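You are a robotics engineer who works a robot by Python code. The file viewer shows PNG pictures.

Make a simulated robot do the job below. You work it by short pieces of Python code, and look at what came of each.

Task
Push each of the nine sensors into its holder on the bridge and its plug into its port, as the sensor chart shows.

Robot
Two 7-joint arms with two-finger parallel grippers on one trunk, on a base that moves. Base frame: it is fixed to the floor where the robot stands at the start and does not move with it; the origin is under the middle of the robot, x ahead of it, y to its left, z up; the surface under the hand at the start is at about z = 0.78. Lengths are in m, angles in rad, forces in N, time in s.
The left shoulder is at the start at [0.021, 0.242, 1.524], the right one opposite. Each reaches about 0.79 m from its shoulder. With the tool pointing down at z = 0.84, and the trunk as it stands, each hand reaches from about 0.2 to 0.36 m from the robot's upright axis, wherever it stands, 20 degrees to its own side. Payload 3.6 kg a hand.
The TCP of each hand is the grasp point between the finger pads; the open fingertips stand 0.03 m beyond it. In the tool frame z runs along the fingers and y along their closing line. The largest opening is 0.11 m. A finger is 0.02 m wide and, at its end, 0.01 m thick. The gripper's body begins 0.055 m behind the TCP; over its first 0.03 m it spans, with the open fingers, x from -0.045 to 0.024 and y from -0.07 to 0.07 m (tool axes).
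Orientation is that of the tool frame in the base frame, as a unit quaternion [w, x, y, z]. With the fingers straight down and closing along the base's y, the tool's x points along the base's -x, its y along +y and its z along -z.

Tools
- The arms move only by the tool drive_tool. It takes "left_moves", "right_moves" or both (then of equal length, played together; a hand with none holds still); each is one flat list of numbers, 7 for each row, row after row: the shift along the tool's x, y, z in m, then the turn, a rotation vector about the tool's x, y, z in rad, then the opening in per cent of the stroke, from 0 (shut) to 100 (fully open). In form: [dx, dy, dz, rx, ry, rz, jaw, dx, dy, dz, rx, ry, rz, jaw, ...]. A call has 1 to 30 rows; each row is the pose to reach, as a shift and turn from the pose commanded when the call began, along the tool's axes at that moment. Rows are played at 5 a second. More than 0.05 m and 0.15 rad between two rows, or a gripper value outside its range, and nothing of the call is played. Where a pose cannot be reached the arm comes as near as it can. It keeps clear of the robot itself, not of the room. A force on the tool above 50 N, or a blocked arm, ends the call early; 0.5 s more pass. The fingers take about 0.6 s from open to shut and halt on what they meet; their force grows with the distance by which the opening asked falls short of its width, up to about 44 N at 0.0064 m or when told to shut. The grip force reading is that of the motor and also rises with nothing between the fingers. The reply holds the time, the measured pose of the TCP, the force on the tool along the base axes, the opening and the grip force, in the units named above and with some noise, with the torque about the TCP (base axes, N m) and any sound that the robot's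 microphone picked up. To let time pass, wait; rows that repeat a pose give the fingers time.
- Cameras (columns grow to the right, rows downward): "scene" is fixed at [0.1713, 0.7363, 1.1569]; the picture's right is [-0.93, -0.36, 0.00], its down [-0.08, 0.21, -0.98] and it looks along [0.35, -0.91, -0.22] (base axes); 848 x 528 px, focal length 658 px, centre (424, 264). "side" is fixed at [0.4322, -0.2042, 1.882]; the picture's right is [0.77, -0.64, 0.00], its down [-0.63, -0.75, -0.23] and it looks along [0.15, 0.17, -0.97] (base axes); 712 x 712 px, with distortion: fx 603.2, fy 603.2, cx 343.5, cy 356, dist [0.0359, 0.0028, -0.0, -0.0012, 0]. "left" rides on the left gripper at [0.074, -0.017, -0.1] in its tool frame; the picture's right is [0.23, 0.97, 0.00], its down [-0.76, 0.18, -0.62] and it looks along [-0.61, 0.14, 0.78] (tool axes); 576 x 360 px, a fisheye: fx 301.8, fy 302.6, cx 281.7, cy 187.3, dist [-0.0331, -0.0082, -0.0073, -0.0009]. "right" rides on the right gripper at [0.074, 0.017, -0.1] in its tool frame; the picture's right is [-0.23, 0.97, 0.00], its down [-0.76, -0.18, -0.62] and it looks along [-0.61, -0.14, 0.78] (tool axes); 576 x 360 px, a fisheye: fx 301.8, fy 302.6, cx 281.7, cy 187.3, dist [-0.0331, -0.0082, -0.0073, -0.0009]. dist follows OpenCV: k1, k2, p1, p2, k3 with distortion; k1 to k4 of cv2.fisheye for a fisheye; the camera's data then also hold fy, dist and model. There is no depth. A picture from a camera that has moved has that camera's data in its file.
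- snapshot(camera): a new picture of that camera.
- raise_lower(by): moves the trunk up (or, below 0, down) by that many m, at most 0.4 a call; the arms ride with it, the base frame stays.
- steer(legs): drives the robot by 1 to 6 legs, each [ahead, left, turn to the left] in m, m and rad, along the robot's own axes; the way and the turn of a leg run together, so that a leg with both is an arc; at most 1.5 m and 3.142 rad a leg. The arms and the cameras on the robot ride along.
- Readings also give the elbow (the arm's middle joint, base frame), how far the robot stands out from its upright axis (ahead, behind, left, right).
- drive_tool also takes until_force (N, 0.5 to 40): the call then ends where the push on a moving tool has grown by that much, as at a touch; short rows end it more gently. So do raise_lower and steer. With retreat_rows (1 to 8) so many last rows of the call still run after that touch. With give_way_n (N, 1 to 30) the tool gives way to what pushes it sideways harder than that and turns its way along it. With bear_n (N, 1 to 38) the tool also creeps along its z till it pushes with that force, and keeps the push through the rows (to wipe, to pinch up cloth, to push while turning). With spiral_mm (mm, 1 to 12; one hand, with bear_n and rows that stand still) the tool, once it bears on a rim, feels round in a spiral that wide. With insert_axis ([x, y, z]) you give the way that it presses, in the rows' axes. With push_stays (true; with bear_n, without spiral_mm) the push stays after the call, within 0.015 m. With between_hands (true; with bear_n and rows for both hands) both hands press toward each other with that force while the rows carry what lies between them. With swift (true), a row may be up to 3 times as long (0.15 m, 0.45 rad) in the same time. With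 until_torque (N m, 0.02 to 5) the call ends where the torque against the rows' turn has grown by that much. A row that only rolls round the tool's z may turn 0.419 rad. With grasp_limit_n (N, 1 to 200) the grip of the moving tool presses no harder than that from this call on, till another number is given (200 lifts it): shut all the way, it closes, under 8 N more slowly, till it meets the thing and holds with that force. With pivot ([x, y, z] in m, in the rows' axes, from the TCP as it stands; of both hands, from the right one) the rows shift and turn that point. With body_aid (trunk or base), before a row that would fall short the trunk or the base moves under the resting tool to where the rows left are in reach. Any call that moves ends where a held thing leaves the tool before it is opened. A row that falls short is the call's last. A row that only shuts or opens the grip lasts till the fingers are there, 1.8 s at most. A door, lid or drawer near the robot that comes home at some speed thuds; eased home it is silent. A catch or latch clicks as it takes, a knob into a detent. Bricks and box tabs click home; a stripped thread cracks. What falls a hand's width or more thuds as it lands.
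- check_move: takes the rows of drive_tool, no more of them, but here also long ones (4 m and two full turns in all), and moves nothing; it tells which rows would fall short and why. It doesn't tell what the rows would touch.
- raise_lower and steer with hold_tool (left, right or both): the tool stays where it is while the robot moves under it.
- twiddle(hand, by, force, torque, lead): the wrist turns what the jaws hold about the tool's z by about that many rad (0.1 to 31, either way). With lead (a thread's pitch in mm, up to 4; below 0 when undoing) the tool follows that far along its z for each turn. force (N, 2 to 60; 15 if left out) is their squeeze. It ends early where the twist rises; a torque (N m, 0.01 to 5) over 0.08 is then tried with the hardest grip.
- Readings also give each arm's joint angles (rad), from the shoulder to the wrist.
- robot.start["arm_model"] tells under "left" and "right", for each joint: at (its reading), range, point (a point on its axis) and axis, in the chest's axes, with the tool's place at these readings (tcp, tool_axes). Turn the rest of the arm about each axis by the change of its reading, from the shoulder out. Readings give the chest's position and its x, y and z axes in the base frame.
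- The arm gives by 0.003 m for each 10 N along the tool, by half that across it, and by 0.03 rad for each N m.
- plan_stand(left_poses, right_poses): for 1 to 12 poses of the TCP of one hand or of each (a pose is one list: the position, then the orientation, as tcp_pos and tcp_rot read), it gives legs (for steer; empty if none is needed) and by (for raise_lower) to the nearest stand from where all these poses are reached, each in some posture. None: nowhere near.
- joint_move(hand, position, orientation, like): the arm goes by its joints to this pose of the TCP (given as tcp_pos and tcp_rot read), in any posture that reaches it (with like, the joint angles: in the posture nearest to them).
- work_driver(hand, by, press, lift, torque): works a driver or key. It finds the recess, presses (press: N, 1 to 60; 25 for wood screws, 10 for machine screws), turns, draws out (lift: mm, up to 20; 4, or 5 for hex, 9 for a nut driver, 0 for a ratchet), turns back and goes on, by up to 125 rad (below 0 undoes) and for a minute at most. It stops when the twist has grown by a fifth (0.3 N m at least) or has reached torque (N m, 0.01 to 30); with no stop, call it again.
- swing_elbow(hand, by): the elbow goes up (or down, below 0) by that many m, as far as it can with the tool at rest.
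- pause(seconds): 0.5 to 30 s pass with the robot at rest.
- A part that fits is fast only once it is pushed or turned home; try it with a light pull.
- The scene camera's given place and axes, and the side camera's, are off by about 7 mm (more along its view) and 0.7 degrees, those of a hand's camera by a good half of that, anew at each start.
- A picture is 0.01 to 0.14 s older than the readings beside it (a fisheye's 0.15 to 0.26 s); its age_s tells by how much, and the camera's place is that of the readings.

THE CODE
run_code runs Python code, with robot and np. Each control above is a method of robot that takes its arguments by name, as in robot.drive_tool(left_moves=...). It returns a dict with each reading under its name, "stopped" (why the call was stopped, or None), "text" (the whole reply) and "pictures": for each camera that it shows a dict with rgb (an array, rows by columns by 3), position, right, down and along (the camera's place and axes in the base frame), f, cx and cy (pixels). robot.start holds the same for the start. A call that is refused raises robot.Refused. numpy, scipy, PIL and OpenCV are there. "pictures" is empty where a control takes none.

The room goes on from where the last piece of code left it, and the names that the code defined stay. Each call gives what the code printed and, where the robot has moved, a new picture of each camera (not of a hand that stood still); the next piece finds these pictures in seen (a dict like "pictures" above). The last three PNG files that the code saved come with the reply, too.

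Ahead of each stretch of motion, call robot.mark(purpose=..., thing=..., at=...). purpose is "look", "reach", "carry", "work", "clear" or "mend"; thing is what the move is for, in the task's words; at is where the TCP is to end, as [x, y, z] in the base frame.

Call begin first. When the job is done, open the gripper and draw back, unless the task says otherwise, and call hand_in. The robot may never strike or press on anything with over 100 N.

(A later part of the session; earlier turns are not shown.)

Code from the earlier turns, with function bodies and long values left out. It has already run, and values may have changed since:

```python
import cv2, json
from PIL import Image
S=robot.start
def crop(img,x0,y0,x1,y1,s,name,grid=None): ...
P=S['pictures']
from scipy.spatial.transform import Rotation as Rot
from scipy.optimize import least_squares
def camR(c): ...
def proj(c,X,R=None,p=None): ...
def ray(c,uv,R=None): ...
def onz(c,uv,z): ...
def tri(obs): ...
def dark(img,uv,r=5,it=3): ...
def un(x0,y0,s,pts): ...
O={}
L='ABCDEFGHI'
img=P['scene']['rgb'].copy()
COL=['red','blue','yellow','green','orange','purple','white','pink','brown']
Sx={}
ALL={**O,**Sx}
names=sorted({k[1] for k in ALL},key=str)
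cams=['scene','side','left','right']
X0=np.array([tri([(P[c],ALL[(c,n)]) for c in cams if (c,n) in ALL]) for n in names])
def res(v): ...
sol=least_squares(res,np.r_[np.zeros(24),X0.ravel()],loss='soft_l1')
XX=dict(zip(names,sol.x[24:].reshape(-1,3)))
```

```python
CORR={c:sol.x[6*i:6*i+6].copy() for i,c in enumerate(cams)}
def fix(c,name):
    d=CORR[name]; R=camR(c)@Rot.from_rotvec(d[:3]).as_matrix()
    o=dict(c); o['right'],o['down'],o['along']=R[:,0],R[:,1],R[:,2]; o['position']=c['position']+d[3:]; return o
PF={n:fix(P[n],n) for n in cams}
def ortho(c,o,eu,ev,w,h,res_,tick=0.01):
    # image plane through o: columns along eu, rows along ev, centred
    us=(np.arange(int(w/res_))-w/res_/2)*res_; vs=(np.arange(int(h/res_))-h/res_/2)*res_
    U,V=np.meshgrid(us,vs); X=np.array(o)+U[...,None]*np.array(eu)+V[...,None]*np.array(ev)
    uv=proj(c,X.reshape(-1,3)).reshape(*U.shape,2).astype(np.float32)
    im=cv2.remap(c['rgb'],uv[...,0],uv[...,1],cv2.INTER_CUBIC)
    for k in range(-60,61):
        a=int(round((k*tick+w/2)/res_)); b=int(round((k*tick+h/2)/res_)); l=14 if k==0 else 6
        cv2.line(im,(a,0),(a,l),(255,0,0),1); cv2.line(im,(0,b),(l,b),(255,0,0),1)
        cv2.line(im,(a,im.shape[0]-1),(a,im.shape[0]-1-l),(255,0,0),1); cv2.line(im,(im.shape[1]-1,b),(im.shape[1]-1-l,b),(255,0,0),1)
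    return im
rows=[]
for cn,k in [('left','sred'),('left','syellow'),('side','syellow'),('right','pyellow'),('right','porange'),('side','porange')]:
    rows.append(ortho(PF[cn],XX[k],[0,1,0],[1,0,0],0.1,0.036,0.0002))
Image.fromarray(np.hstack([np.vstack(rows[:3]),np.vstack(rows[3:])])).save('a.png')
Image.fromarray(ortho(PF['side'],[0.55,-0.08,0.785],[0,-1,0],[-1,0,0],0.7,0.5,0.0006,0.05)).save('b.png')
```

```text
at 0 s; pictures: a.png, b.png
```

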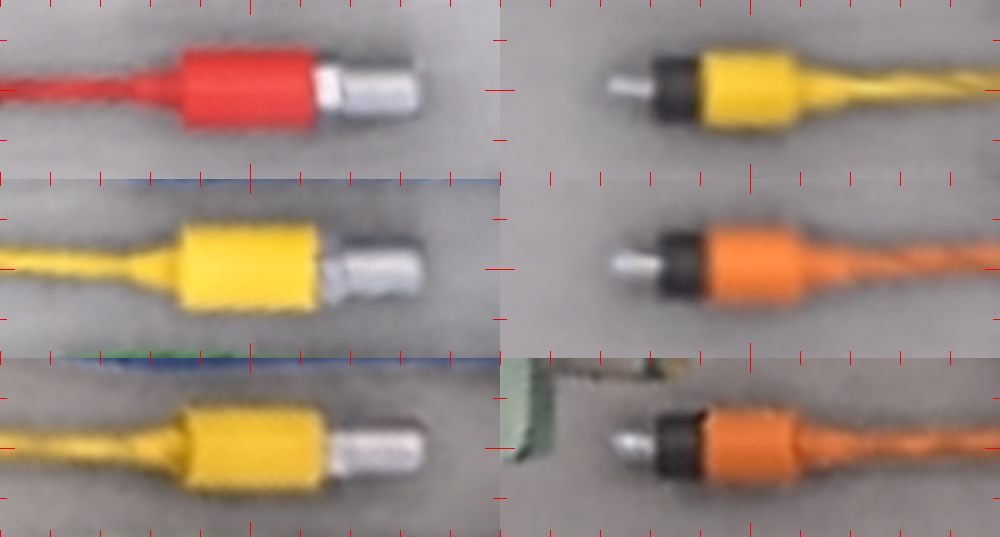

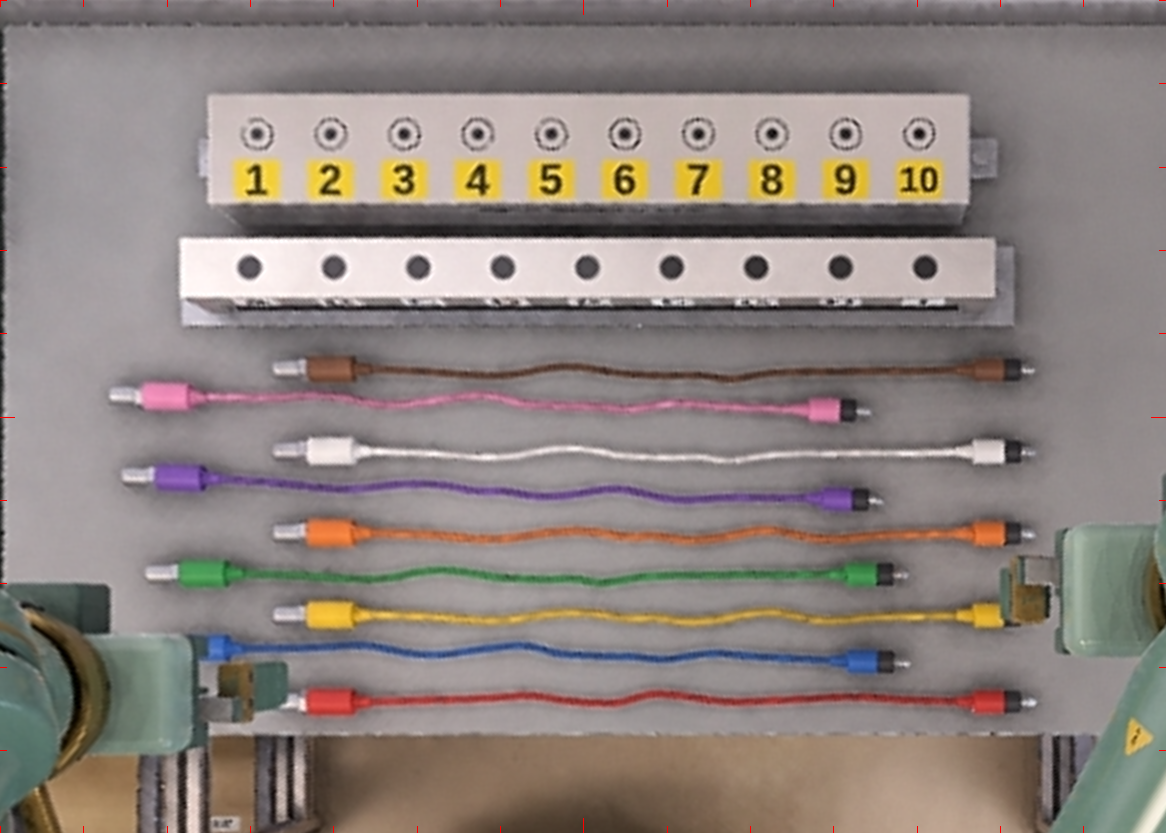

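```python
crop(P['side']['rgb'],0,330,420,712,2.5,'a.png',20)
crop(P['scene']['rgb'],420,240,848,528,3,'b.png',20)
crop(P['left']['rgb'],260,0,460,80,5,'c.png',20)
AM=S['arm_model']
def fk(h,q,full=False):
    m=AM[h]; R=np.eye(3); t=np.zeros(3); pts=[]; axs=[]
    for i in range(7):
        p=np.array(m['point'][i]); a=np.array(m['axis'][i]); a=a/np.linalg.norm(a)
        pts.append(R@p+t); axs.append(R@a)
        Ri=Rot.from_rotvec(a*(q[i]-m['at'][i])).as_matrix()
        t=t+R@(p-Ri@p); R=R@Ri
    T=R@np.array(m['tcp'])+t; Rt=R@np.array(m['tool_axes']).T
    return (T,Rt,np.array(pts),np.array(axs)) if full else (T,Rt)
for h in ('left','right'):
    T,Rt,pts,axs=fk(h,S[h+'_joint angles'],True); print(T,Rt.round(3)); print(np.linalg.norm(np.diff(pts,axis=0),axis=1))
r=robot.check_move(left_moves=[0,0,0.2,0,0,0,100]); print(r['text'])
```

```text
[ 0.39964669  0.09607216 -0.47043415] [[-1.     0.001  0.003]
 [ 0.001  1.     0.001]
 [-0.003  0.001 -1.   ]]
[0.068      0.09355282 0.22032161 0.0967075  0.19589898 0.05500045]
[ 0.44024565 -0.36070848 -0.39230243] [[-1.     0.001  0.004]
 [ 0.001  1.     0.   ]
 [-0.003  0.    -1.   ]]
[0.0681     0.09360203 0.22033722 0.09668681 0.19588507 0.05500036]
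left hand would fall short: row 1 (row 1: the arm is stretched; short by 0.035 m and 0.0 rad; the last pose is in reach with the trunk moved by -0.1 m; with body_aid the robot looks for a place from which the rows are in reach)
at 0 s; pictures: scene, side, a.png, b.png, c.png
```

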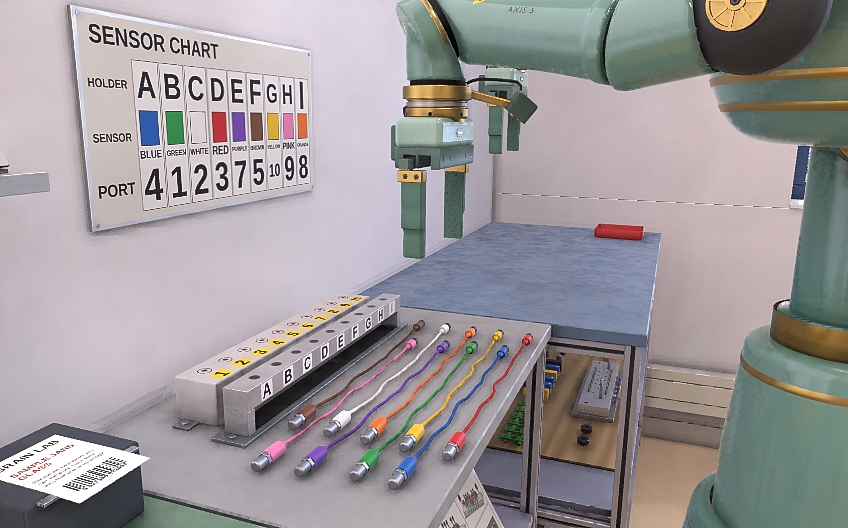

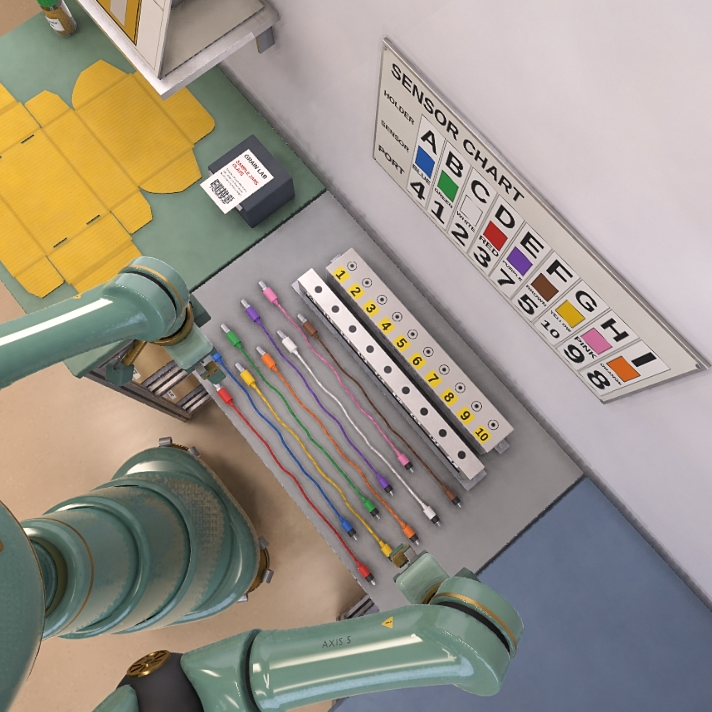

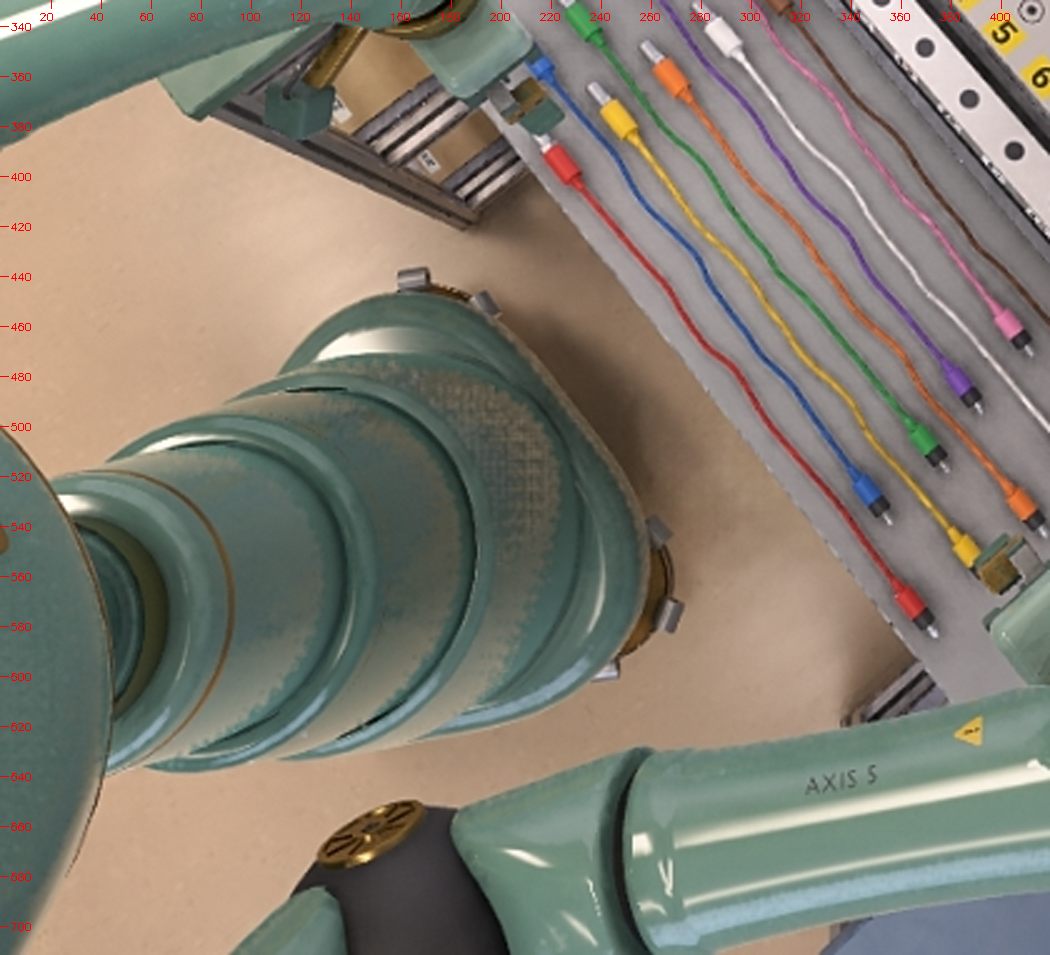

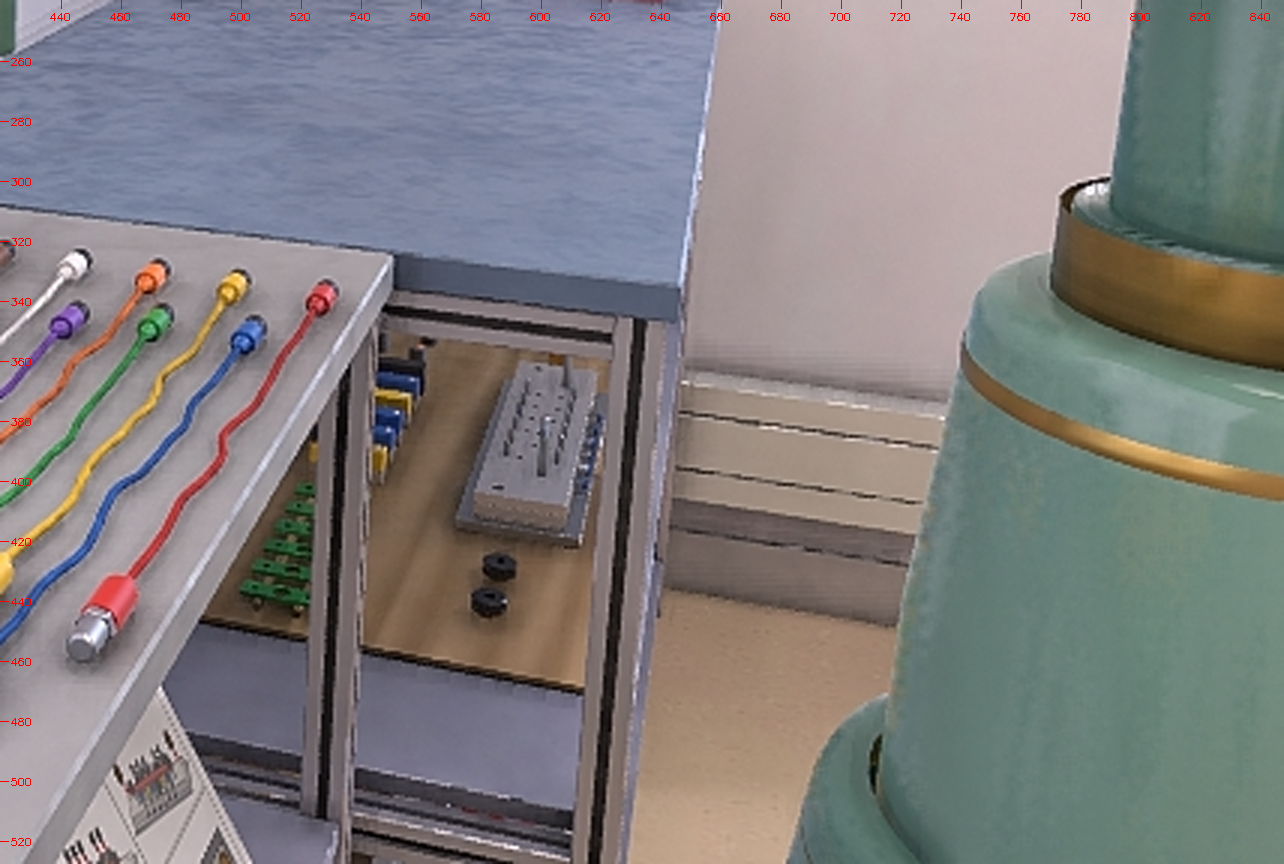

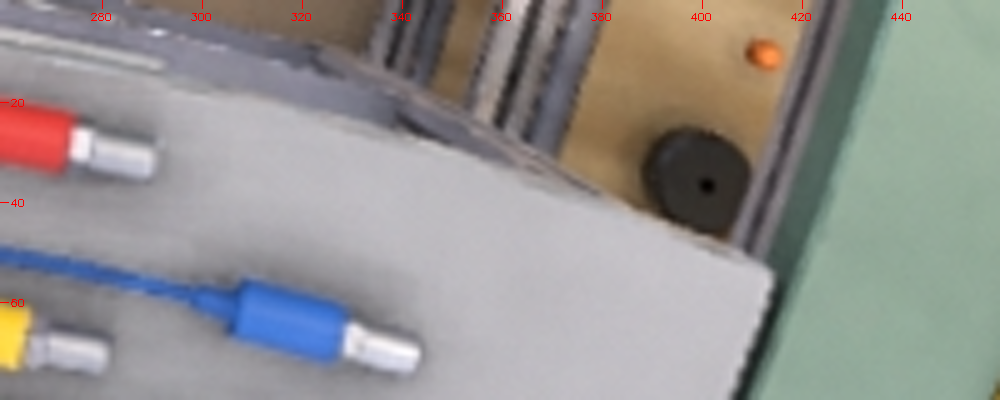

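```python
for nm,p in zip(['wheelL a','wheelL b','front mid','wheelR a','wheelR b','wheelR c'],un(0,330,2.5,[(400,270),(497,300),(580,400),(668,525),(684,605),(610,680)])):
    print(nm,[onz(PF['side'],p,z).round(3).tolist() for z in (0.1,0.25)])
for nm,p in zip(['green leg foot','green corner','grey leg foot'],un(0,330,2.5,[(470,228),(195,120),(843,725)])):
    print(nm,[onz(PF['side'],p,z).round(3).tolist() for z in (0.0,0.75)])
def ik(h,T,Rt,q0,iters=100,wnull=0.0):
    q=np.array(q0,float); rg=np.array(AM[h]['range'])
    for _ in range(iters):
        t,R,pts,axs=fk(h,q,True)
        e=np.r_[T-t,0.2*Rot.from_matrix(Rt@R.T).as_rotvec()]
        if np.linalg.norm(e)<2e-4: break
        J=np.vstack([np.cross(axs,t-pts).T,0.2*axs.T])
        dq=J.T@np.linalg.solve(J@J.T+1e-4*np.eye(6),e)
        n=np.abs(dq).max(); dq*=min(1,0.3/n)
        q=np.clip(q+dq,rg[:,0],rg[:,1])
    return q,np.linalg.norm(e)
def frame(z,x):
    z=np.array(z,float); z/=np.linalg.norm(z); x=np.array(x,float); x-=z*(x@z); x/=np.linalg.norm(x); return np.array([x,np.cross(z,x),z]).T
def toolR(nose,side,a,cam):
    # nose: unit dir of the part's nose; side: unit dir from the part to the hand, across the part; a: lean; cam=+1 camera on nose side
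    nose=np.array(nose,float); side=np.array(side,float)
    z=-side*np.cos(a)+nose*np.sin(a); return frame(z,cam*nose)
def quat(R):
    q=Rot.from_matrix(R).as_quat(); return np.r_[q[3],q[:3]]
def rotm(q): return Rot.from_quat([q[1],q[2],q[3],q[0]]).as_matrix()
D=np.radians
DN=np.array([0,0,-1.]); UP=-DN
def azi(d): return np.array([np.cos(D(d)),np.sin(D(d)),0])
for az in (180,210,225,240,270):
    Ls=[];Rs=[]
    R=toolR(DN,azi(az),D(35),-1)
    for n in (1,10): Rs.append(list(XX[n]+[0,0,0.05]-0.024*R[:,2])+list(quat(R)))
    r=robot.plan_stand(right_poses=Rs); print(az,r['text'])
```

```text
wheelL a [[0.124, 0.263, 0.1], [0.15, 0.224, 0.25]]
wheelL b [[0.189, 0.163, 0.1], [0.21, 0.132, 0.25]]
front mid [[0.194, 0.011, 0.1], [0.215, -0.007, 0.25]]
wheelR a [[0.187, -0.162, 0.1], [0.208, -0.165, 0.25]]
wheelR b [[0.149, -0.24, 0.1], [0.173, -0.237, 0.25]]
wheelR c [[0.039, -0.249, 0.1], [0.072, -0.245, 0.25]]
green leg foot [[0.203, 0.276, 0.0], [0.296, 0.085, 0.75]]
green corner [[0.021, 0.606, 0.0], [0.186, 0.284, 0.75]]
grey leg foot [[0.193, -0.463, 0.0], [0.29, -0.358, 0.75]]
180 legs: [[0.075, 0.0, 0.0]]
by: -0.5
210 legs: [[0.075, 0.0, 0.0]]
by: -0.4
225 legs: [[0.075, 0.0, 0.0]]
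by: -0.4
240 legs: []
by: -0.6
270 legs: [[0.075, -0.075, 0.0], [0.0, 0.0, 0.262]]
by: -0.5
at 0 s; pictures: scene, side
```

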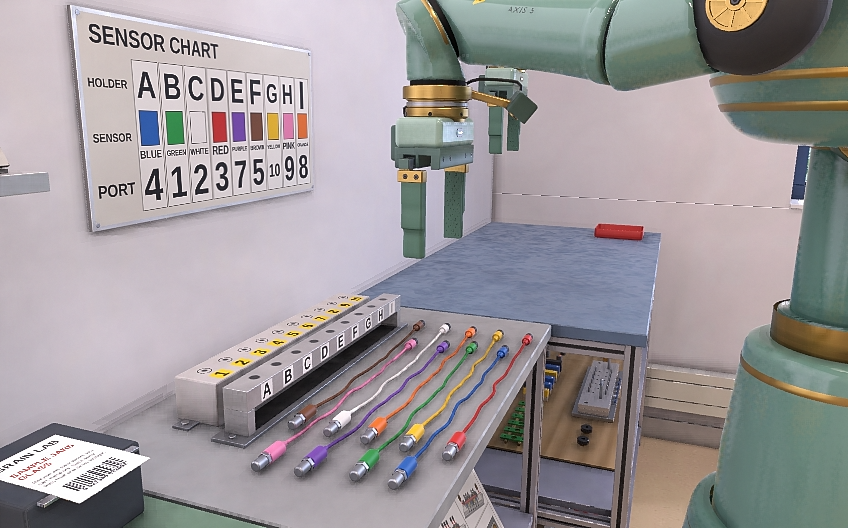

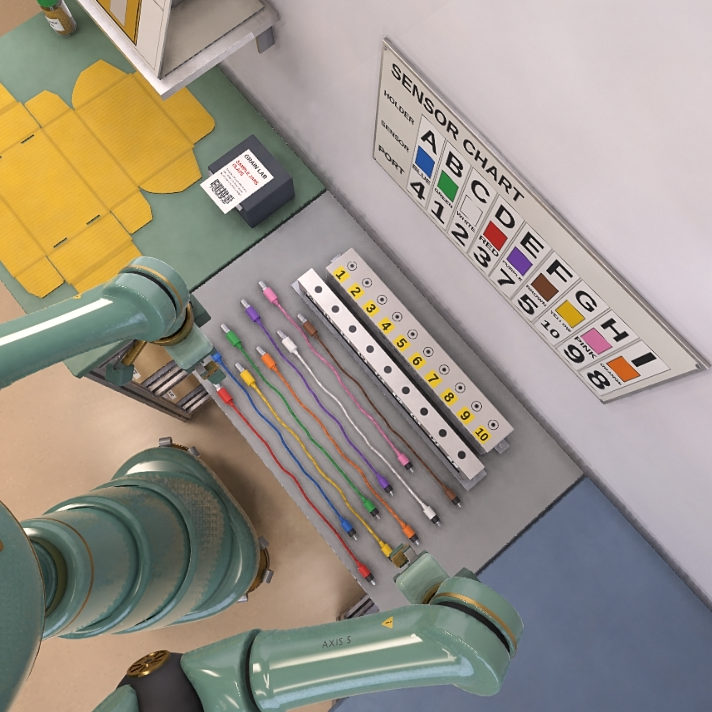

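```python
import time
R=frame([1,0,0],[0,0,1])
for zz in (1.5,1.2,1.05,0.9):
    lo,hi=0.6,1.1; last=None
    t0=time.time()
    for _ in range(6):
        m=(lo+hi)/2
        r=robot.plan_stand(right_poses=[[m,-0.242,zz]+list(quat(R))])
        if r.get('legs')==[]: lo=m; last=r['by']
        else: hi=m
    print(zz,lo,last,time.time()-t0)
```

```text
1.5 0.6937500000000001 0.0 3.759506940841675
1.2 0.7328125000000001 -0.3 3.7285256385803223
1.05 0.8031250000000001 -0.5 3.915254831314087
0.9 0.8578125000000001 -0.6 3.786567449569702
at 0 s; pictures: scene, side
```

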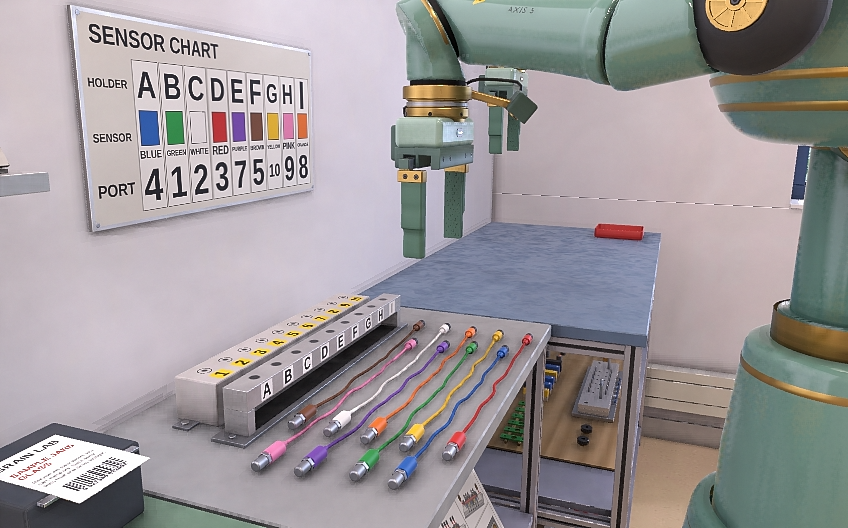

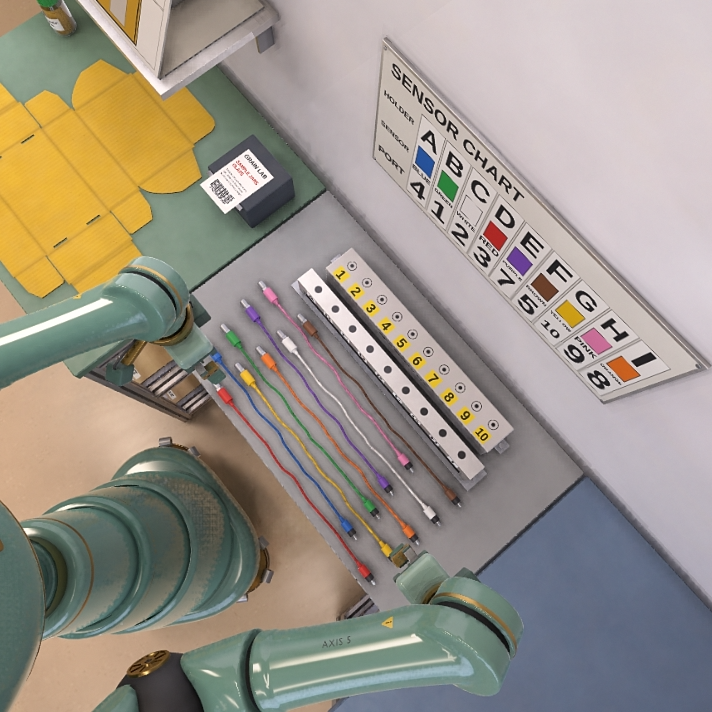

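```python
from scipy.spatial.transform import Slerp
def ikc(h,T,Rt,q0,CH,**k):
    return ik(h,CH[1].T@(T-CH[0]),CH[1].T@Rt,q0,**k)
def path_ik(h,poses,q0,CH,n=8):
    q=np.array(q0); out=[]
    for (T0,R0),(T1,R1) in zip(poses[:-1],poses[1:]):
        sl=Slerp([0,1],Rot.from_matrix([R0,R1])); worst=0
        for s in np.linspace(0,1,n+1)[1:]:
            q,e=ikc(h,T0+(T1-T0)*s,sl(s).as_matrix(),q,CH); worst=max(worst,e)
        out.append((q.copy(),worst,CH[0]+CH[1]@fk(h,q,True)[2][3]))
    return out
CH=(np.array([0.15,-0.07,1.15]),Rot.from_rotvec([0,0.2,0]).as_matrix())
def gp(p,R,d=0.024): return (np.array(p)-d*R[:,2],R)
for h,key,nose,tg,azs in (('left','s',[0,1,0],['A','I'],(180,135)),('right','p',[0,-1,0],[1,10],(260,225))):
  for cam in (1,-1):
    for az in azs:
        a=D(35); Rg=toolR(nose,UP,a,cam); Ri=toolR(DN,azi(az),a,cam)
        q0=np.array(S[h+'_joint angles']); T0,R0=fk(h,q0); T0=CH[0]+CH[1]@T0; R0=CH[1]@R0
        poses=[(T0,R0),gp(XX[key+'green'],Rg),gp(XX[tg[0]]+[0,0,.02],Ri),gp(XX[key+'red'],Rg),gp(XX[tg[1]]+[0,0,.02],Ri),gp(XX[key+'brown'],Rg)]
        print(h,'cam',cam,'az',az)
        for q,e,el in path_ik(h,poses,q0,CH): print('   ',q.round(2),round(e,4),el.round(2))
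```

```text
left cam 1 az 180
    [ 0.19 -0.3  -0.3   2.02  0.27 -2.86 -0.47] 0.0002 [0.19 0.07 0.85]
    [ 0.2  -0.31 -0.05  2.16  0.17 -1.42  0.27] 0.0001 [0.2  0.07 0.85]
    [-0.07 -0.4  -0.56  2.07  0.08 -2.86 -0.32] 0.0038 [0.12 0.04 0.87]
    [ 1.18 -0.4  -1.47  0.99  0.52 -1.76  2.03] 0.0534 [0.4  0.02 0.99]
    [ 1.31  0.19 -1.5   1.38  2.09 -2.75  0.78] 0.0002 [0.45 0.2  1.01]
left cam 1 az 135
    [ 0.19 -0.3  -0.3   2.02  0.27 -2.86 -0.47] 0.0002 [0.19 0.07 0.85]
    [ 0.53 -0.38  0.51  1.99  1.21 -2.21 -0.34] 0.002 [0.29 0.07 0.88]
    [-0.07 -0.4  -0.56  2.07  0.08 -2.86 -0.32] 0.0183 [0.12 0.04 0.87]
    [ 0.7  -0.32 -0.78  1.4   0.38 -1.18  0.43] 0.0494 [0.33 0.05 0.9 ]
    [ 0.64 -0.36 -0.31  1.38  0.46 -2.86 -0.17] 0.0002 [0.32 0.05 0.9 ]
left cam -1 az 180
    [ 0.16 -0.4  -0.24  2.02 -0.08 -2.57  2.35] 0.0002 [0.19 0.04 0.86]
    [ 0.22 -0.4   0.09  2.17  0.13 -1.37  3.  ] 0.0665 [0.2  0.05 0.86]
    [-0.07 -0.4  -0.56  2.07  0.08 -2.86  2.82] 0.0453 [0.12 0.04 0.87]
    [ 0.33 -0.4  -0.32  1.47 -0.8  -1.46  3.  ] 0.4378 [0.23 0.04 0.87]
    [ 0.63 -0.38 -0.28  1.38  0.35 -2.78  2.87] 0.3631 [0.31 0.05 0.9 ]
left cam -1 az 135
    [ 0.16 -0.4  -0.24  2.02 -0.08 -2.57  2.35] 0.0002 [0.19 0.04 0.86]
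    [ 0.53 -0.38  0.51  1.99  1.21 -2.2   2.8 ] 0.002 [0.29 0.07 0.88]
    [-0.07 -0.4  -0.56  2.07  0.08 -2.86  2.82] 0.0183 [0.12 0.04 0.87]
    [ 0.48 -0.4  -0.44  1.45  0.24 -1.23  3.  ] 0.1225 [0.27 0.04 0.88]
    [ 0.64 -0.36 -0.3   1.38  0.44 -2.85  2.95] 0.1062 [0.32 0.05 0.9 ]
right cam 1 az 260
    [ 0.18 -0.4  -0.34  1.94  0.85  2.74  0.24] 0.0002 [ 0.19 -0.18  0.86]
    [ 1.04 -0.4   0.32  0.86  2.86  1.61  1.37] 0.1535 [ 0.4  -0.2   0.97]
    [ 1.27  0.67 -1.79  2.29  2.85  2.86  2.  ] 0.0506 [ 0.4  -0.48  1.01]
    [1.   0.04 0.48 1.04 2.86 2.45 0.65] 0.0002 [ 0.41 -0.34  0.95]
    [ 1.15  0.49 -1.29  1.59  2.54  2.86  1.22] 0.0002 [ 0.41 -0.43  0.99]
right cam 1 az 225
    [ 0.18 -0.4  -0.34  1.94  0.85  2.74  0.24] 0.0002 [ 0.19 -0.18  0.86]
    [ 0.74 -0.4  -0.35  1.2   2.86  1.12  2.49] 0.0579 [ 0.34 -0.18  0.92]
    [ 1.27  0.67 -1.79  2.29  2.85  2.86  2.  ] 0.0002 [ 0.4  -0.48  1.01]
    [ 0.76 -0.26  0.59  1.64  2.86  2.06  1.27] 0.0002 [ 0.35 -0.25  0.9 ]
    [ 1.15  0.49 -1.29  1.59  2.54  2.86  1.22] 0.0002 [ 0.41 -0.43  0.99]
right cam -1 az 260
    [ 0.21 -0.36 -0.37  1.93  0.64  2.86  3.  ] 0.0572 [ 0.2  -0.19  0.86]
    [ 1.21 -0.4   0.99  1.26  1.92  2.21  3.  ] 0.3938 [ 0.43 -0.21  1.  ]
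    [-0.04 -0.18 -0.34  2.29  0.76  2.86  3.  ] 0.3311 [ 0.12 -0.25  0.84]
    [ 1.46 -0.24  1.58  1.04  1.57  2.51  3.  ] 0.128 [ 0.46 -0.26  1.05]
    [ 0.61 -0.1  -0.26  1.57  1.03  2.86  3.  ] 0.072 [ 0.32 -0.27  0.87]
right cam -1 az 225
    [ 0.21 -0.36 -0.37  1.93  0.64  2.86  3.  ] 0.0572 [ 0.2  -0.19  0.86]
    [ 0.96 -0.4   0.6   1.64  1.85  2.25  3.  ] 0.5038 [ 0.39 -0.2   0.95]
    [-0.04 -0.18 -0.34  2.29  0.76  2.86  3.  ] 0.4206 [ 0.12 -0.25  0.84]
    [ 2.07 -0.2   2.57  1.63  1.73  1.43  3.  ] 0.1453 [ 0.47 -0.27  1.21]
    [ 1.85 -0.4   2.3   2.01  1.27  0.69  3.  ] 0.2553 [ 0.47 -0.21  1.15]
at 0 s; pictures: none, as the robot has not moved
```

```python
def rv(a,t): 
    K=np.array([[0,-a[2],a[1]],[a[2],0,-a[0]],[-a[1],a[0],0]]); return np.eye(3)+np.sin(t)*K+(1-np.cos(t))*K@K
def pk1(w,u,v):
    u=u-w*(w@u); v=v-w*(w@v); return np.arctan2(w@np.cross(u,v),u@v)
def dec3(w1,w2,w3,R):
    u=w3; v=R@w3; c=w1@w2
    al=(c*(w2@u)-w1@v)/(c*c-1); be=(c*(w1@v)-w2@u)/(c*c-1); x=np.cross(w1,w2)
    g2=(1-al*al-be*be-2*al*be*c)/(x@x)
    if g2<0: return []
    out=[]
    for g in (np.sqrt(g2),-np.sqrt(g2)):
        z=al*w1+be*w2+g*x; t2=pk1(w2,u,z); t1=pk1(w1,z,v)
        R3=(rv(w1,t1)@rv(w2,t2)).T@R; p=np.cross(w3,w2); out.append(np.array([t1,t2,pk1(w3,p,R3@p)]))
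    return out
wrap=lambda a:(a+np.pi)%(2*np.pi)-np.pi
GEO={}
for h in ('left','right'):
    m=AM[h]; ax=np.array(m['axis']); ax/=np.linalg.norm(ax,axis=1)[:,None]; pt=np.array(m['point'])
    GEO[h]=dict(ax=ax,S=pt[1],E=pt[3],W=pt[5],at=np.array(m['at']),rg=np.array(m['range']),R0=np.array(m['tool_axes']).T,T0=np.array(m['tcp']))
def aik(h,T,R,CH,psi):
    g=GEO[h]; T=CH[1].T@(T-CH[0]); R=CH[1].T@R
    Rr=R@g['R0'].T; W=T+Rr@(g['W']-g['T0']); Sh=g['S']; d=np.linalg.norm(W-Sh)
    ax=g['ax']; u=g['W']-g['E']; v=Sh-g['E']; w=ax[3]
    up=u-w*(w@u); vp=v-w*(w@v); d2=d*d-(w@(u-v))**2
    c=(up@up+vp@vp-d2)/(2*np.linalg.norm(up)*np.linalg.norm(vp))
    if abs(c)>1: return []
    t0=pk1(w,u,v); cand=[wrap(t0+s*np.arccos(c)+g['at'][3]) for s in (1,-1)]
    q4=max(cand); R4=rv(w,q4-g['at'][3]); W1=g['E']+R4@u
    A=frame(W1-Sh,g['E']-Sh); n=(W-Sh)/d
    dn=CH[1].T@DN; e0=dn-n*(n@dn); e0/=np.linalg.norm(e0); e1=np.cross(n,e0)*(1 if h=='left' else -1)
    B=frame(n,e0*np.cos(psi)+e1*np.sin(psi)); Rs=B@A.T; E=Sh+Rs@(g['E']-Sh)
    out=[]
    for s in dec3(ax[0],ax[1],ax[2],Rs):
        qs=wrap(s+g['at'][:3])
        if qs[0]<-1.5: continue
        for wv in dec3(ax[4],ax[5],ax[6],(Rs@R4).T@Rr):
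            q=np.r_[qs,q4,wrap(wv+g['at'][4:])]
            mg=np.minimum(q-g['rg'][:,0],g['rg'][:,1]-q).min()
            if abs(q[1])<np.pi/2: out.append((q,mg,CH[0]+CH[1]@E))
    return out
def show(h,pose,CH,psis=(0,20,40,60,80,100)):
    for ps in psis:
        print('    psi',ps,' | '.join(f"{np.round(q,1).tolist()} m{mg:.2f}" for q,mg,E in aik(h,*pose,CH,D(ps))),[E.round(2).tolist() for q,mg,E in aik(h,*pose,CH,D(ps))][:1])
CH=(np.array([0.16,-0.07,1.2]),Rot.from_rotvec([0,0.2,0]).as_matrix())
a=D(30)
for nm,h,pose in [('L red','left',gp(XX['sred'],toolR([0,1,0],UP,a,-1))),('L pink','left',gp(XX['spink'],toolR([0,1,0],UP,a,-1))),('L A180','left',gp(XX['A']+[0,0,.02],toolR(DN,azi(180),a,-1))),('L I180','left',gp(XX['I']+[0,0,.02],toolR(DN,azi(180),a,-1))),('L A135','left',gp(XX['A']+[0,0,.02],toolR(DN,azi(135),a,-1))),
  ('R red','right',gp(XX['pred'],toolR([0,-1,0],UP,a,-1))),('R pink','right',gp(XX['ppink'],toolR([0,-1,0],UP,a,-1))),('R 1 250','right',gp(XX[1]+[0,0,.02],toolR(DN,azi(250),a,-1))),('R 10 250','right',gp(XX[10]+[0,0,.02],toolR(DN,azi(250),a,-1)))]:
    print(nm); show(h,pose,CH,(0,30,60,90))
```

```text
L red
    psi 0  []
    psi 30  []
    psi 60  []
    psi 90 [1.4, 0.2, -2.0, 2.0, 2.0, -2.2, -2.0] m0.47 | [1.4, 0.2, -2.0, 2.0, -2.7, 2.2, -0.4] m0.12 [[0.46, 0.22, 1.07]]
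L pink
    psi 0 [0.5, -0.1, -0.3, 1.6, 0.6, -2.7, 2.8] m0.17 | [0.5, -0.1, -0.3, 1.6, 1.4, 2.7, -2.6] m0.17 [[0.29, 0.14, 0.91]]
    psi 30  []
    psi 60 [0.9, 0.5, -1.1, 1.6, 1.7, -2.7, -2.6] m0.16 | [0.9, 0.5, -1.1, 1.6, 2.5, 2.7, -1.8] m0.16 [[0.38, 0.29, 0.99]]
    psi 90 [1.4, 0.5, -1.7, 1.6, 1.7, -2.2, -2.7] m0.26 | [1.4, 0.5, -1.7, 1.6, -2.9, 2.2, -1.1] m-0.04 [[0.44, 0.3, 1.08]]
L A180
    psi 0 [0.1, 0.0, -0.3, 2.1, 0.0, -1.1, -2.6] m0.43 | [0.1, 0.0, -0.3, 2.1, 2.6, 1.1, -0.0] m0.29 [[0.18, 0.17, 0.88]]
    psi 30 [0.3, 0.4, -0.6, 2.1, 0.1, -1.3, -2.0] m0.43 | [0.3, 0.4, -0.6, 2.1, 2.5, 1.3, 0.4] m0.38 [[0.23, 0.29, 0.91]]
    psi 60 [0.7, 0.7, -1.1, 2.1, 0.2, -1.5, -1.4] m0.43 | [0.7, 0.7, -1.1, 2.1, 2.5, 1.5, 0.9] m0.40 [[0.3, 0.36, 0.98]]
    psi 90 [1.3, 0.8, -1.8, 2.1, 0.3, -1.6, -0.9] m0.43 | [1.3, 0.8, -1.8, 2.1, 2.5, 1.6, 1.3] m0.34 [[0.39, 0.37, 1.07]]
L I180
    psi 0 [0.6, -0.6, -0.9, 0.8, -0.6, -1.3, -1.5] m-0.23 | [0.6, -0.6, -0.9, 0.8, 1.8, 1.3, 0.9] m-0.23 [[0.3, -0.03, 0.99]]
    psi 30 [0.9, -0.5, -1.3, 0.8, -0.1, -1.5, -1.3] m-0.13 | [0.9, -0.5, -1.3, 0.8, 2.1, 1.5, 1.0] m-0.13 [[0.34, -0.01, 1.0]]
    psi 60 [1.1, -0.5, -1.6, 0.8, 0.4, -1.6, -1.0] m-0.11 | [1.1, -0.5, -1.6, 0.8, 2.5, 1.6, 1.2] m-0.11 [[0.38, -0.01, 1.03]]
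    psi 90 [1.3, -0.6, -2.0, 0.8, 0.8, -1.6, -0.8] m-0.15 | [1.3, -0.6, -2.0, 0.8, 3.0, 1.6, 1.4] m-0.15 [[0.4, -0.02, 1.08]]
L A135
    psi 0 [0.3, 0.0, 0.2, 1.9, 1.3, -1.6, 2.7] m0.32 | [0.3, 0.0, 0.2, 1.9, -2.8, 1.6, -1.4] m0.10 [[0.23, 0.18, 0.89]]
    psi 30 [0.2, 0.4, -0.1, 1.9, 1.3, -1.1, 2.8] m0.18 | [0.2, 0.4, -0.1, 1.9, -2.4, 1.1, -0.9] m0.41 [[0.22, 0.3, 0.91]]
    psi 60 [0.4, 0.8, -0.6, 1.9, 1.2, -0.7, 3.0] m-0.02 | [0.4, 0.8, -0.6, 1.9, -2.3, 0.7, -0.5] m0.59 [[0.25, 0.39, 0.98]]
    psi 90 [1.0, 1.1, -1.3, 1.9, 0.7, -0.3, -2.6] m0.39 | [1.0, 1.1, -1.3, 1.9, -2.6, 0.3, 0.4] m0.28 [[0.31, 0.43, 1.07]]
R red
    psi 0  []
    psi 30  []
    psi 60  []
    psi 90 [1.3, 0.7, -2.0, 2.2, 1.7, -2.3, -2.1] m0.28 | [1.3, 0.7, -2.0, 2.2, -3.1, 2.3, -0.7] m-0.20 [[0.41, -0.49, 1.07]]
R pink
    psi 0 [0.5, -0.2, -0.5, 1.5, 0.8, -2.9, -3.1] m-0.11 | [0.5, -0.2, -0.5, 1.5, 1.3, 2.9, -2.6] m-0.04 [[0.3, -0.25, 0.92]]
    psi 30  []
    psi 60 [1.0, 0.3, -1.3, 1.5, 1.8, -2.7, -2.4] m0.12 | [1.0, 0.3, -1.3, 1.5, 2.6, 2.7, -1.7] m0.12 [[0.41, -0.37, 1.0]]
    psi 90 [1.4, 0.3, -1.8, 1.5, 1.8, -2.2, -2.6] m0.39 | [1.4, 0.3, -1.8, 1.5, -2.8, 2.2, -1.0] m0.05 [[0.46, -0.37, 1.08]]
R 1 250
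    psi 0 [0.9, -0.3, -0.4, 0.9, 1.1, -1.1, 2.4] m0.09 | [0.9, -0.3, -0.4, 0.9, -2.6, 1.1, -1.3] m0.09 [[0.39, -0.21, 0.99]]
    psi 30 [1.0, -0.1, -0.8, 0.9, 1.4, -0.8, 2.5] m0.26 | [1.0, -0.1, -0.8, 0.9, -2.1, 0.8, -1.1] m0.26 [[0.41, -0.25, 1.0]]
    psi 60 [1.2, -0.0, -1.3, 0.9, 1.8, -0.6, 2.5] m0.37 | [1.2, -0.0, -1.3, 0.9, -1.7, 0.6, -1.0] m0.37 [[0.44, -0.27, 1.03]]
    psi 90 [1.4, -0.0, -1.8, 0.9, 2.4, -0.3, 2.2] m0.38 | [1.4, -0.0, -1.8, 0.9, -0.9, 0.3, -1.1] m0.38 [[0.47, -0.28, 1.08]]
R 10 250
    psi 0 [0.8, 0.2, 0.2, 1.1, 1.7, -2.0, 2.4] m0.56 | [0.8, 0.2, 0.2, 1.1, -2.7, 2.0, -2.0] m0.13 [[0.37, -0.37, 0.95]]
    psi 30 [0.8, 0.4, -0.2, 1.1, 1.9, -1.6, 2.3] m0.72 | [0.8, 0.4, -0.2, 1.1, -2.1, 1.6, -1.8] m0.73 [[0.35, -0.44, 0.97]]
    psi 60 [0.9, 0.7, -0.7, 1.1, 2.3, -1.2, 2.1] m0.61 | [0.9, 0.7, -0.7, 1.1, -1.6, 1.2, -1.7] m1.07 [[0.36, -0.49, 1.01]]
    psi 90 [1.2, 0.8, -1.4, 1.1, 2.7, -0.9, 1.8] m0.12 | [1.2, 0.8, -1.4, 1.1, -0.9, 0.9, -1.8] m1.11 [[0.38, -0.52, 1.08]]
at 0 s; pictures: none, as the robot has not moved
```

```python
CHART=[('green','B',1),('white','C',2),('red','D',3),('blue','A',4),('brown','F',5),('purple','E',7),('orange','I',8),('pink','H',9),('yellow','G',10)]
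def best(h,pose,CH,psis=range(15,106,10)):
    b=(-1,None,None); n=0
    for ps in psis:
        for q,mg,E in aik(h,*pose,CH,D(ps)):
            if q[5]<0 and E[2]>0.9:
                mg=min(mg,(q[3]-0.45))
                n+=mg>0.1
                if mg>b[0]: b=(mg,ps,q)
    return b+(n,)
def evalstand(CH,aL,aR,azL,azR,verbose=False):
    out={}
    for nm,h,pose in [('Lred','left',gp(XX['sred'],toolR([0,1,0],UP,aL,1))),('Lred^','left',gp(XX['sred']+[0,0,.05],toolR([0,1,0],UP,aL,1))),('Lpink','left',gp(XX['spink'],toolR([0,1,0],UP,aL,1))),
      ('LA','left',gp(XX['A']+[0,0,.02],toolR(DN,azi(180),aL,1))),('LI','left',gp(XX['I']+[0,0,.02],toolR(DN,azi(azL),aL,1))),
      ('Rred','right',gp(XX['pred'],toolR([0,-1,0],UP,aR,1))),('Rblue^','right',gp(XX['pblue']+[0,0,.05],toolR([0,-1,0],UP,aR,1))),('Rpink','right',gp(XX['ppink'],toolR([0,-1,0],UP,aR,1))),
      ('R1','right',gp(XX[1]+[0,0,.02],toolR(DN,azi(azR),aR,1))),('R10','right',gp(XX[10]+[0,0,.02],toolR(DN,azi(azR),aR,1)))]:
        out[nm]=best(h,pose,CH)
    return out
t0=time.time(); R_=[]
for cx in (0.12,0.16,0.2):
  for cy in (-0.05,-0.1,-0.15):
    for cz in (1.15,1.22,1.29):
        o=evalstand((np.array([cx,cy,cz]),Rot.from_rotvec([0,0.2,0]).as_matrix()),D(25),D(36),150,255)
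        R_.append((min(v[0] for v in o.values()),cx,cy,cz,{k:(round(float(v[0]),2),v[1]) for k,v in o.items()}))
for r in sorted(R_,key=lambda r:-r[0])[:10]: print(round(r[0],2),*r[1:])
print(time.time()-t0)
```

```text
0.2 0.2 -0.05 1.22 {'Lred': (0.43, 75), 'Lred^': (0.3, 75), 'Lpink': (0.73, 85), 'LA': (0.42, 15), 'LI': (0.2, 55), 'Rred': (0.28, 85), 'Rblue^': (0.31, 95), 'Rpink': (0.62, 95), 'R1': (0.49, 75), 'R10': (0.8, 25)}
0.18 0.2 -0.1 1.22 {'Lred': (0.31, 75), 'Lred^': (0.18, 75), 'Lpink': (0.71, 85), 'LA': (0.38, 15), 'LI': (0.37, 55), 'Rred': (0.35, 85), 'Rblue^': (0.43, 95), 'Rpink': (0.52, 95), 'R1': (0.31, 75), 'R10': (0.88, 45)}
0.18 0.16 -0.05 1.15 {'Lred': (0.35, 85), 'Lred^': (0.26, 85), 'Lpink': (0.76, 95), 'LA': (0.34, 55), 'LI': (0.21, 65), 'Rred': (0.18, 95), 'Rblue^': (0.26, 95), 'Rpink': (0.56, 105), 'R1': (0.46, 85), 'R10': (0.73, 15)}
0.17 0.16 -0.05 1.22 {'Lred': (0.51, 85), 'Lred^': (0.39, 85), 'Lpink': (0.78, 85), 'LA': (0.53, 15), 'LI': (0.17, 55), 'Rred': (0.37, 95), 'Rblue^': (0.41, 95), 'Rpink': (0.64, 95), 'R1': (0.3, 45), 'R10': (0.54, 15)}
0.15 0.12 -0.05 1.15 {'Lred': (0.45, 85), 'Lred^': (0.37, 85), 'Lpink': (0.8, 95), 'LA': (0.47, 55), 'LI': (0.18, 65), 'Rred': (0.29, 95), 'Rblue^': (0.38, 105), 'Rpink': (0.59, 105), 'R1': (0.15, 25), 'R10': (0.44, 15)}
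0.14 0.16 -0.1 1.15 {'Lred': (0.23, 85), 'Lred^': (0.14, 85), 'Lpink': (0.71, 95), 'LA': (0.3, 55), 'LI': (0.37, 65), 'Rred': (0.25, 95), 'Rblue^': (0.38, 95), 'Rpink': (0.51, 105), 'R1': (0.28, 85), 'R10': (0.82, 35)}
0.13 0.2 -0.05 1.29 {'Lred': (0.58, 65), 'Lred^': (0.48, 75), 'Lpink': (0.86, 85), 'LA': (0.66, 15), 'LI': (0.13, 45), 'Rred': (0.52, 85), 'Rblue^': (0.51, 85), 'Rpink': (0.63, 85), 'R1': (0.29, 45), 'R10': (0.54, 15)}
0.08 0.2 -0.05 1.15 {'Lred': (0.26, 75), 'Lred^': (0.17, 85), 'Lpink': (0.6, 95), 'LA': (0.23, 55), 'LI': (0.22, 55), 'Rred': (0.08, 95), 'Rblue^': (0.16, 95), 'Rpink': (0.53, 105), 'R1': (0.55, 85), 'R10': (0.85, 25)}
0.06 0.2 -0.15 1.22 {'Lred': (0.23, 75), 'Lred^': (0.09, 75), 'Lpink': (0.69, 85), 'LA': (0.38, 15), 'LI': (0.53, 55), 'Rred': (0.45, 85), 'Rblue^': (0.4, 95), 'Rpink': (0.39, 85), 'R1': (0.06, 65), 'R10': (0.91, 55)}
0.04 0.2 -0.1 1.15 {'Lred': (0.14, 75), 'Lred^': (0.04, 85), 'Lpink': (0.55, 95), 'LA': (0.19, 55), 'LI': (0.38, 55), 'Rred': (0.16, 85), 'Rblue^': (0.28, 95), 'Rpink': (0.53, 105), 'R1': (0.39, 75), 'R10': (0.91, 35)}
6.481273412704468
at 0 s; pictures: none, as the robot has not moved
```

```python
ST=dict(S); VIEWS=[]
def upd(r,quiet=False):
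    for k,v in r.items():
        if k not in('pictures',): ST[k]=v
    if not quiet: print(r['text'])
    return r
def pose(h): return np.array(ST[h+'_tcp_pos'],float),rotm(ST[h+'_tcp_rot'])
def chest(): return np.array(ST['chest position'],float),np.array(ST['chest axes'],float).T
robot.mark(purpose='reach',thing='green sensor and its plug',at=[0.525,0.025,0.95])
r=upd(robot.steer(legs=[[0.125,-0.07,0]]))
r=upd(robot.raise_lower(by=-0.10))
```

```text
time_s: 3.4
left_tcp_pos: [0.528, 0.024, 1.0535]
left_tcp_rot: [0.0, 0.0, 1.0, 0.0]
left_ft_force: [0.4, -0.3, 0.3]
left_ft_torque: [-0.02, 0.01, 0.01]
left_width: 0.1098
left_finger_force: 0.1
left_joint angles: [0.293, -0.052, -0.421, 1.414, 0.791, -2.101, 1.145]
left_elbow: [0.2618, 0.1426, 1.2382]
right_tcp_pos: [0.569, -0.433, 1.1303]
right_tcp_rot: [0.0, 0.0, 1.0, 0.0]
right_ft_force: [0.5, 0.0, 0.8]
right_ft_torque: [0.02, -0.02, -0.01]
right_width: 0.11
right_finger_force: 0.1
right_joint angles: [0.463, -0.031, 0.429, 1.487, 1.99, 2.426, 1.765]
right_elbow: [0.3102, -0.3152, 1.2575]
trunk travel left (down, up): [-0.638, 0.125]
robot x, y, heading: [0.1291, -0.071, 0.003]
stands out: [0.492, 0.302, 0.302, 0.431]
chest position: [0.129, -0.0718, 1.5235]
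chest axes: [[1.0, 0.0, -0.0037], [0.0, 1.0, -0.0001], [0.0037, 0.0001, 1.0]]
time_s: 5.1
left_tcp_pos: [0.5278, 0.0223, 0.9527]
left_tcp_rot: [0.0, 0.0, 1.0, 0.0]
left_ft_force: [-0.1, 0.2, -0.1]
left_ft_torque: [0.0, -0.01, 0.0]
left_width: 0.1098
left_finger_force: 0.1
left_joint angles: [0.291, -0.054, -0.417, 1.44, 0.791, -2.117, 1.152]
left_elbow: [0.265, 0.1396, 1.1331]
right_tcp_pos: [0.5698, -0.4319, 1.0289]
right_tcp_rot: [0.0, 0.0, 1.0, 0.0]
right_ft_force: [0.1, 1.0, -1.2]
right_ft_torque: [0.0, 0.02, -0.04]
right_width: 0.11
right_finger_force: 0.0
right_joint angles: [0.672, -0.309, 0.862, 1.513, 1.709, 2.164, 1.59]
right_elbow: [0.355, -0.2402, 1.1939]
trunk travel left (down, up): [-0.538, 0.225]
robot x, y, heading: [0.1291, -0.071, 0.003]
stands out: [0.493, 0.302, 0.302, 0.431]
chest position: [0.1338, -0.0719, 1.4243]
chest axes: [[0.9998, 0.0, -0.0176], [0.0, 1.0, 0.0], [0.0176, 0.0, 0.9998]]
at 5 s; pictures: scene, right, left, side
```

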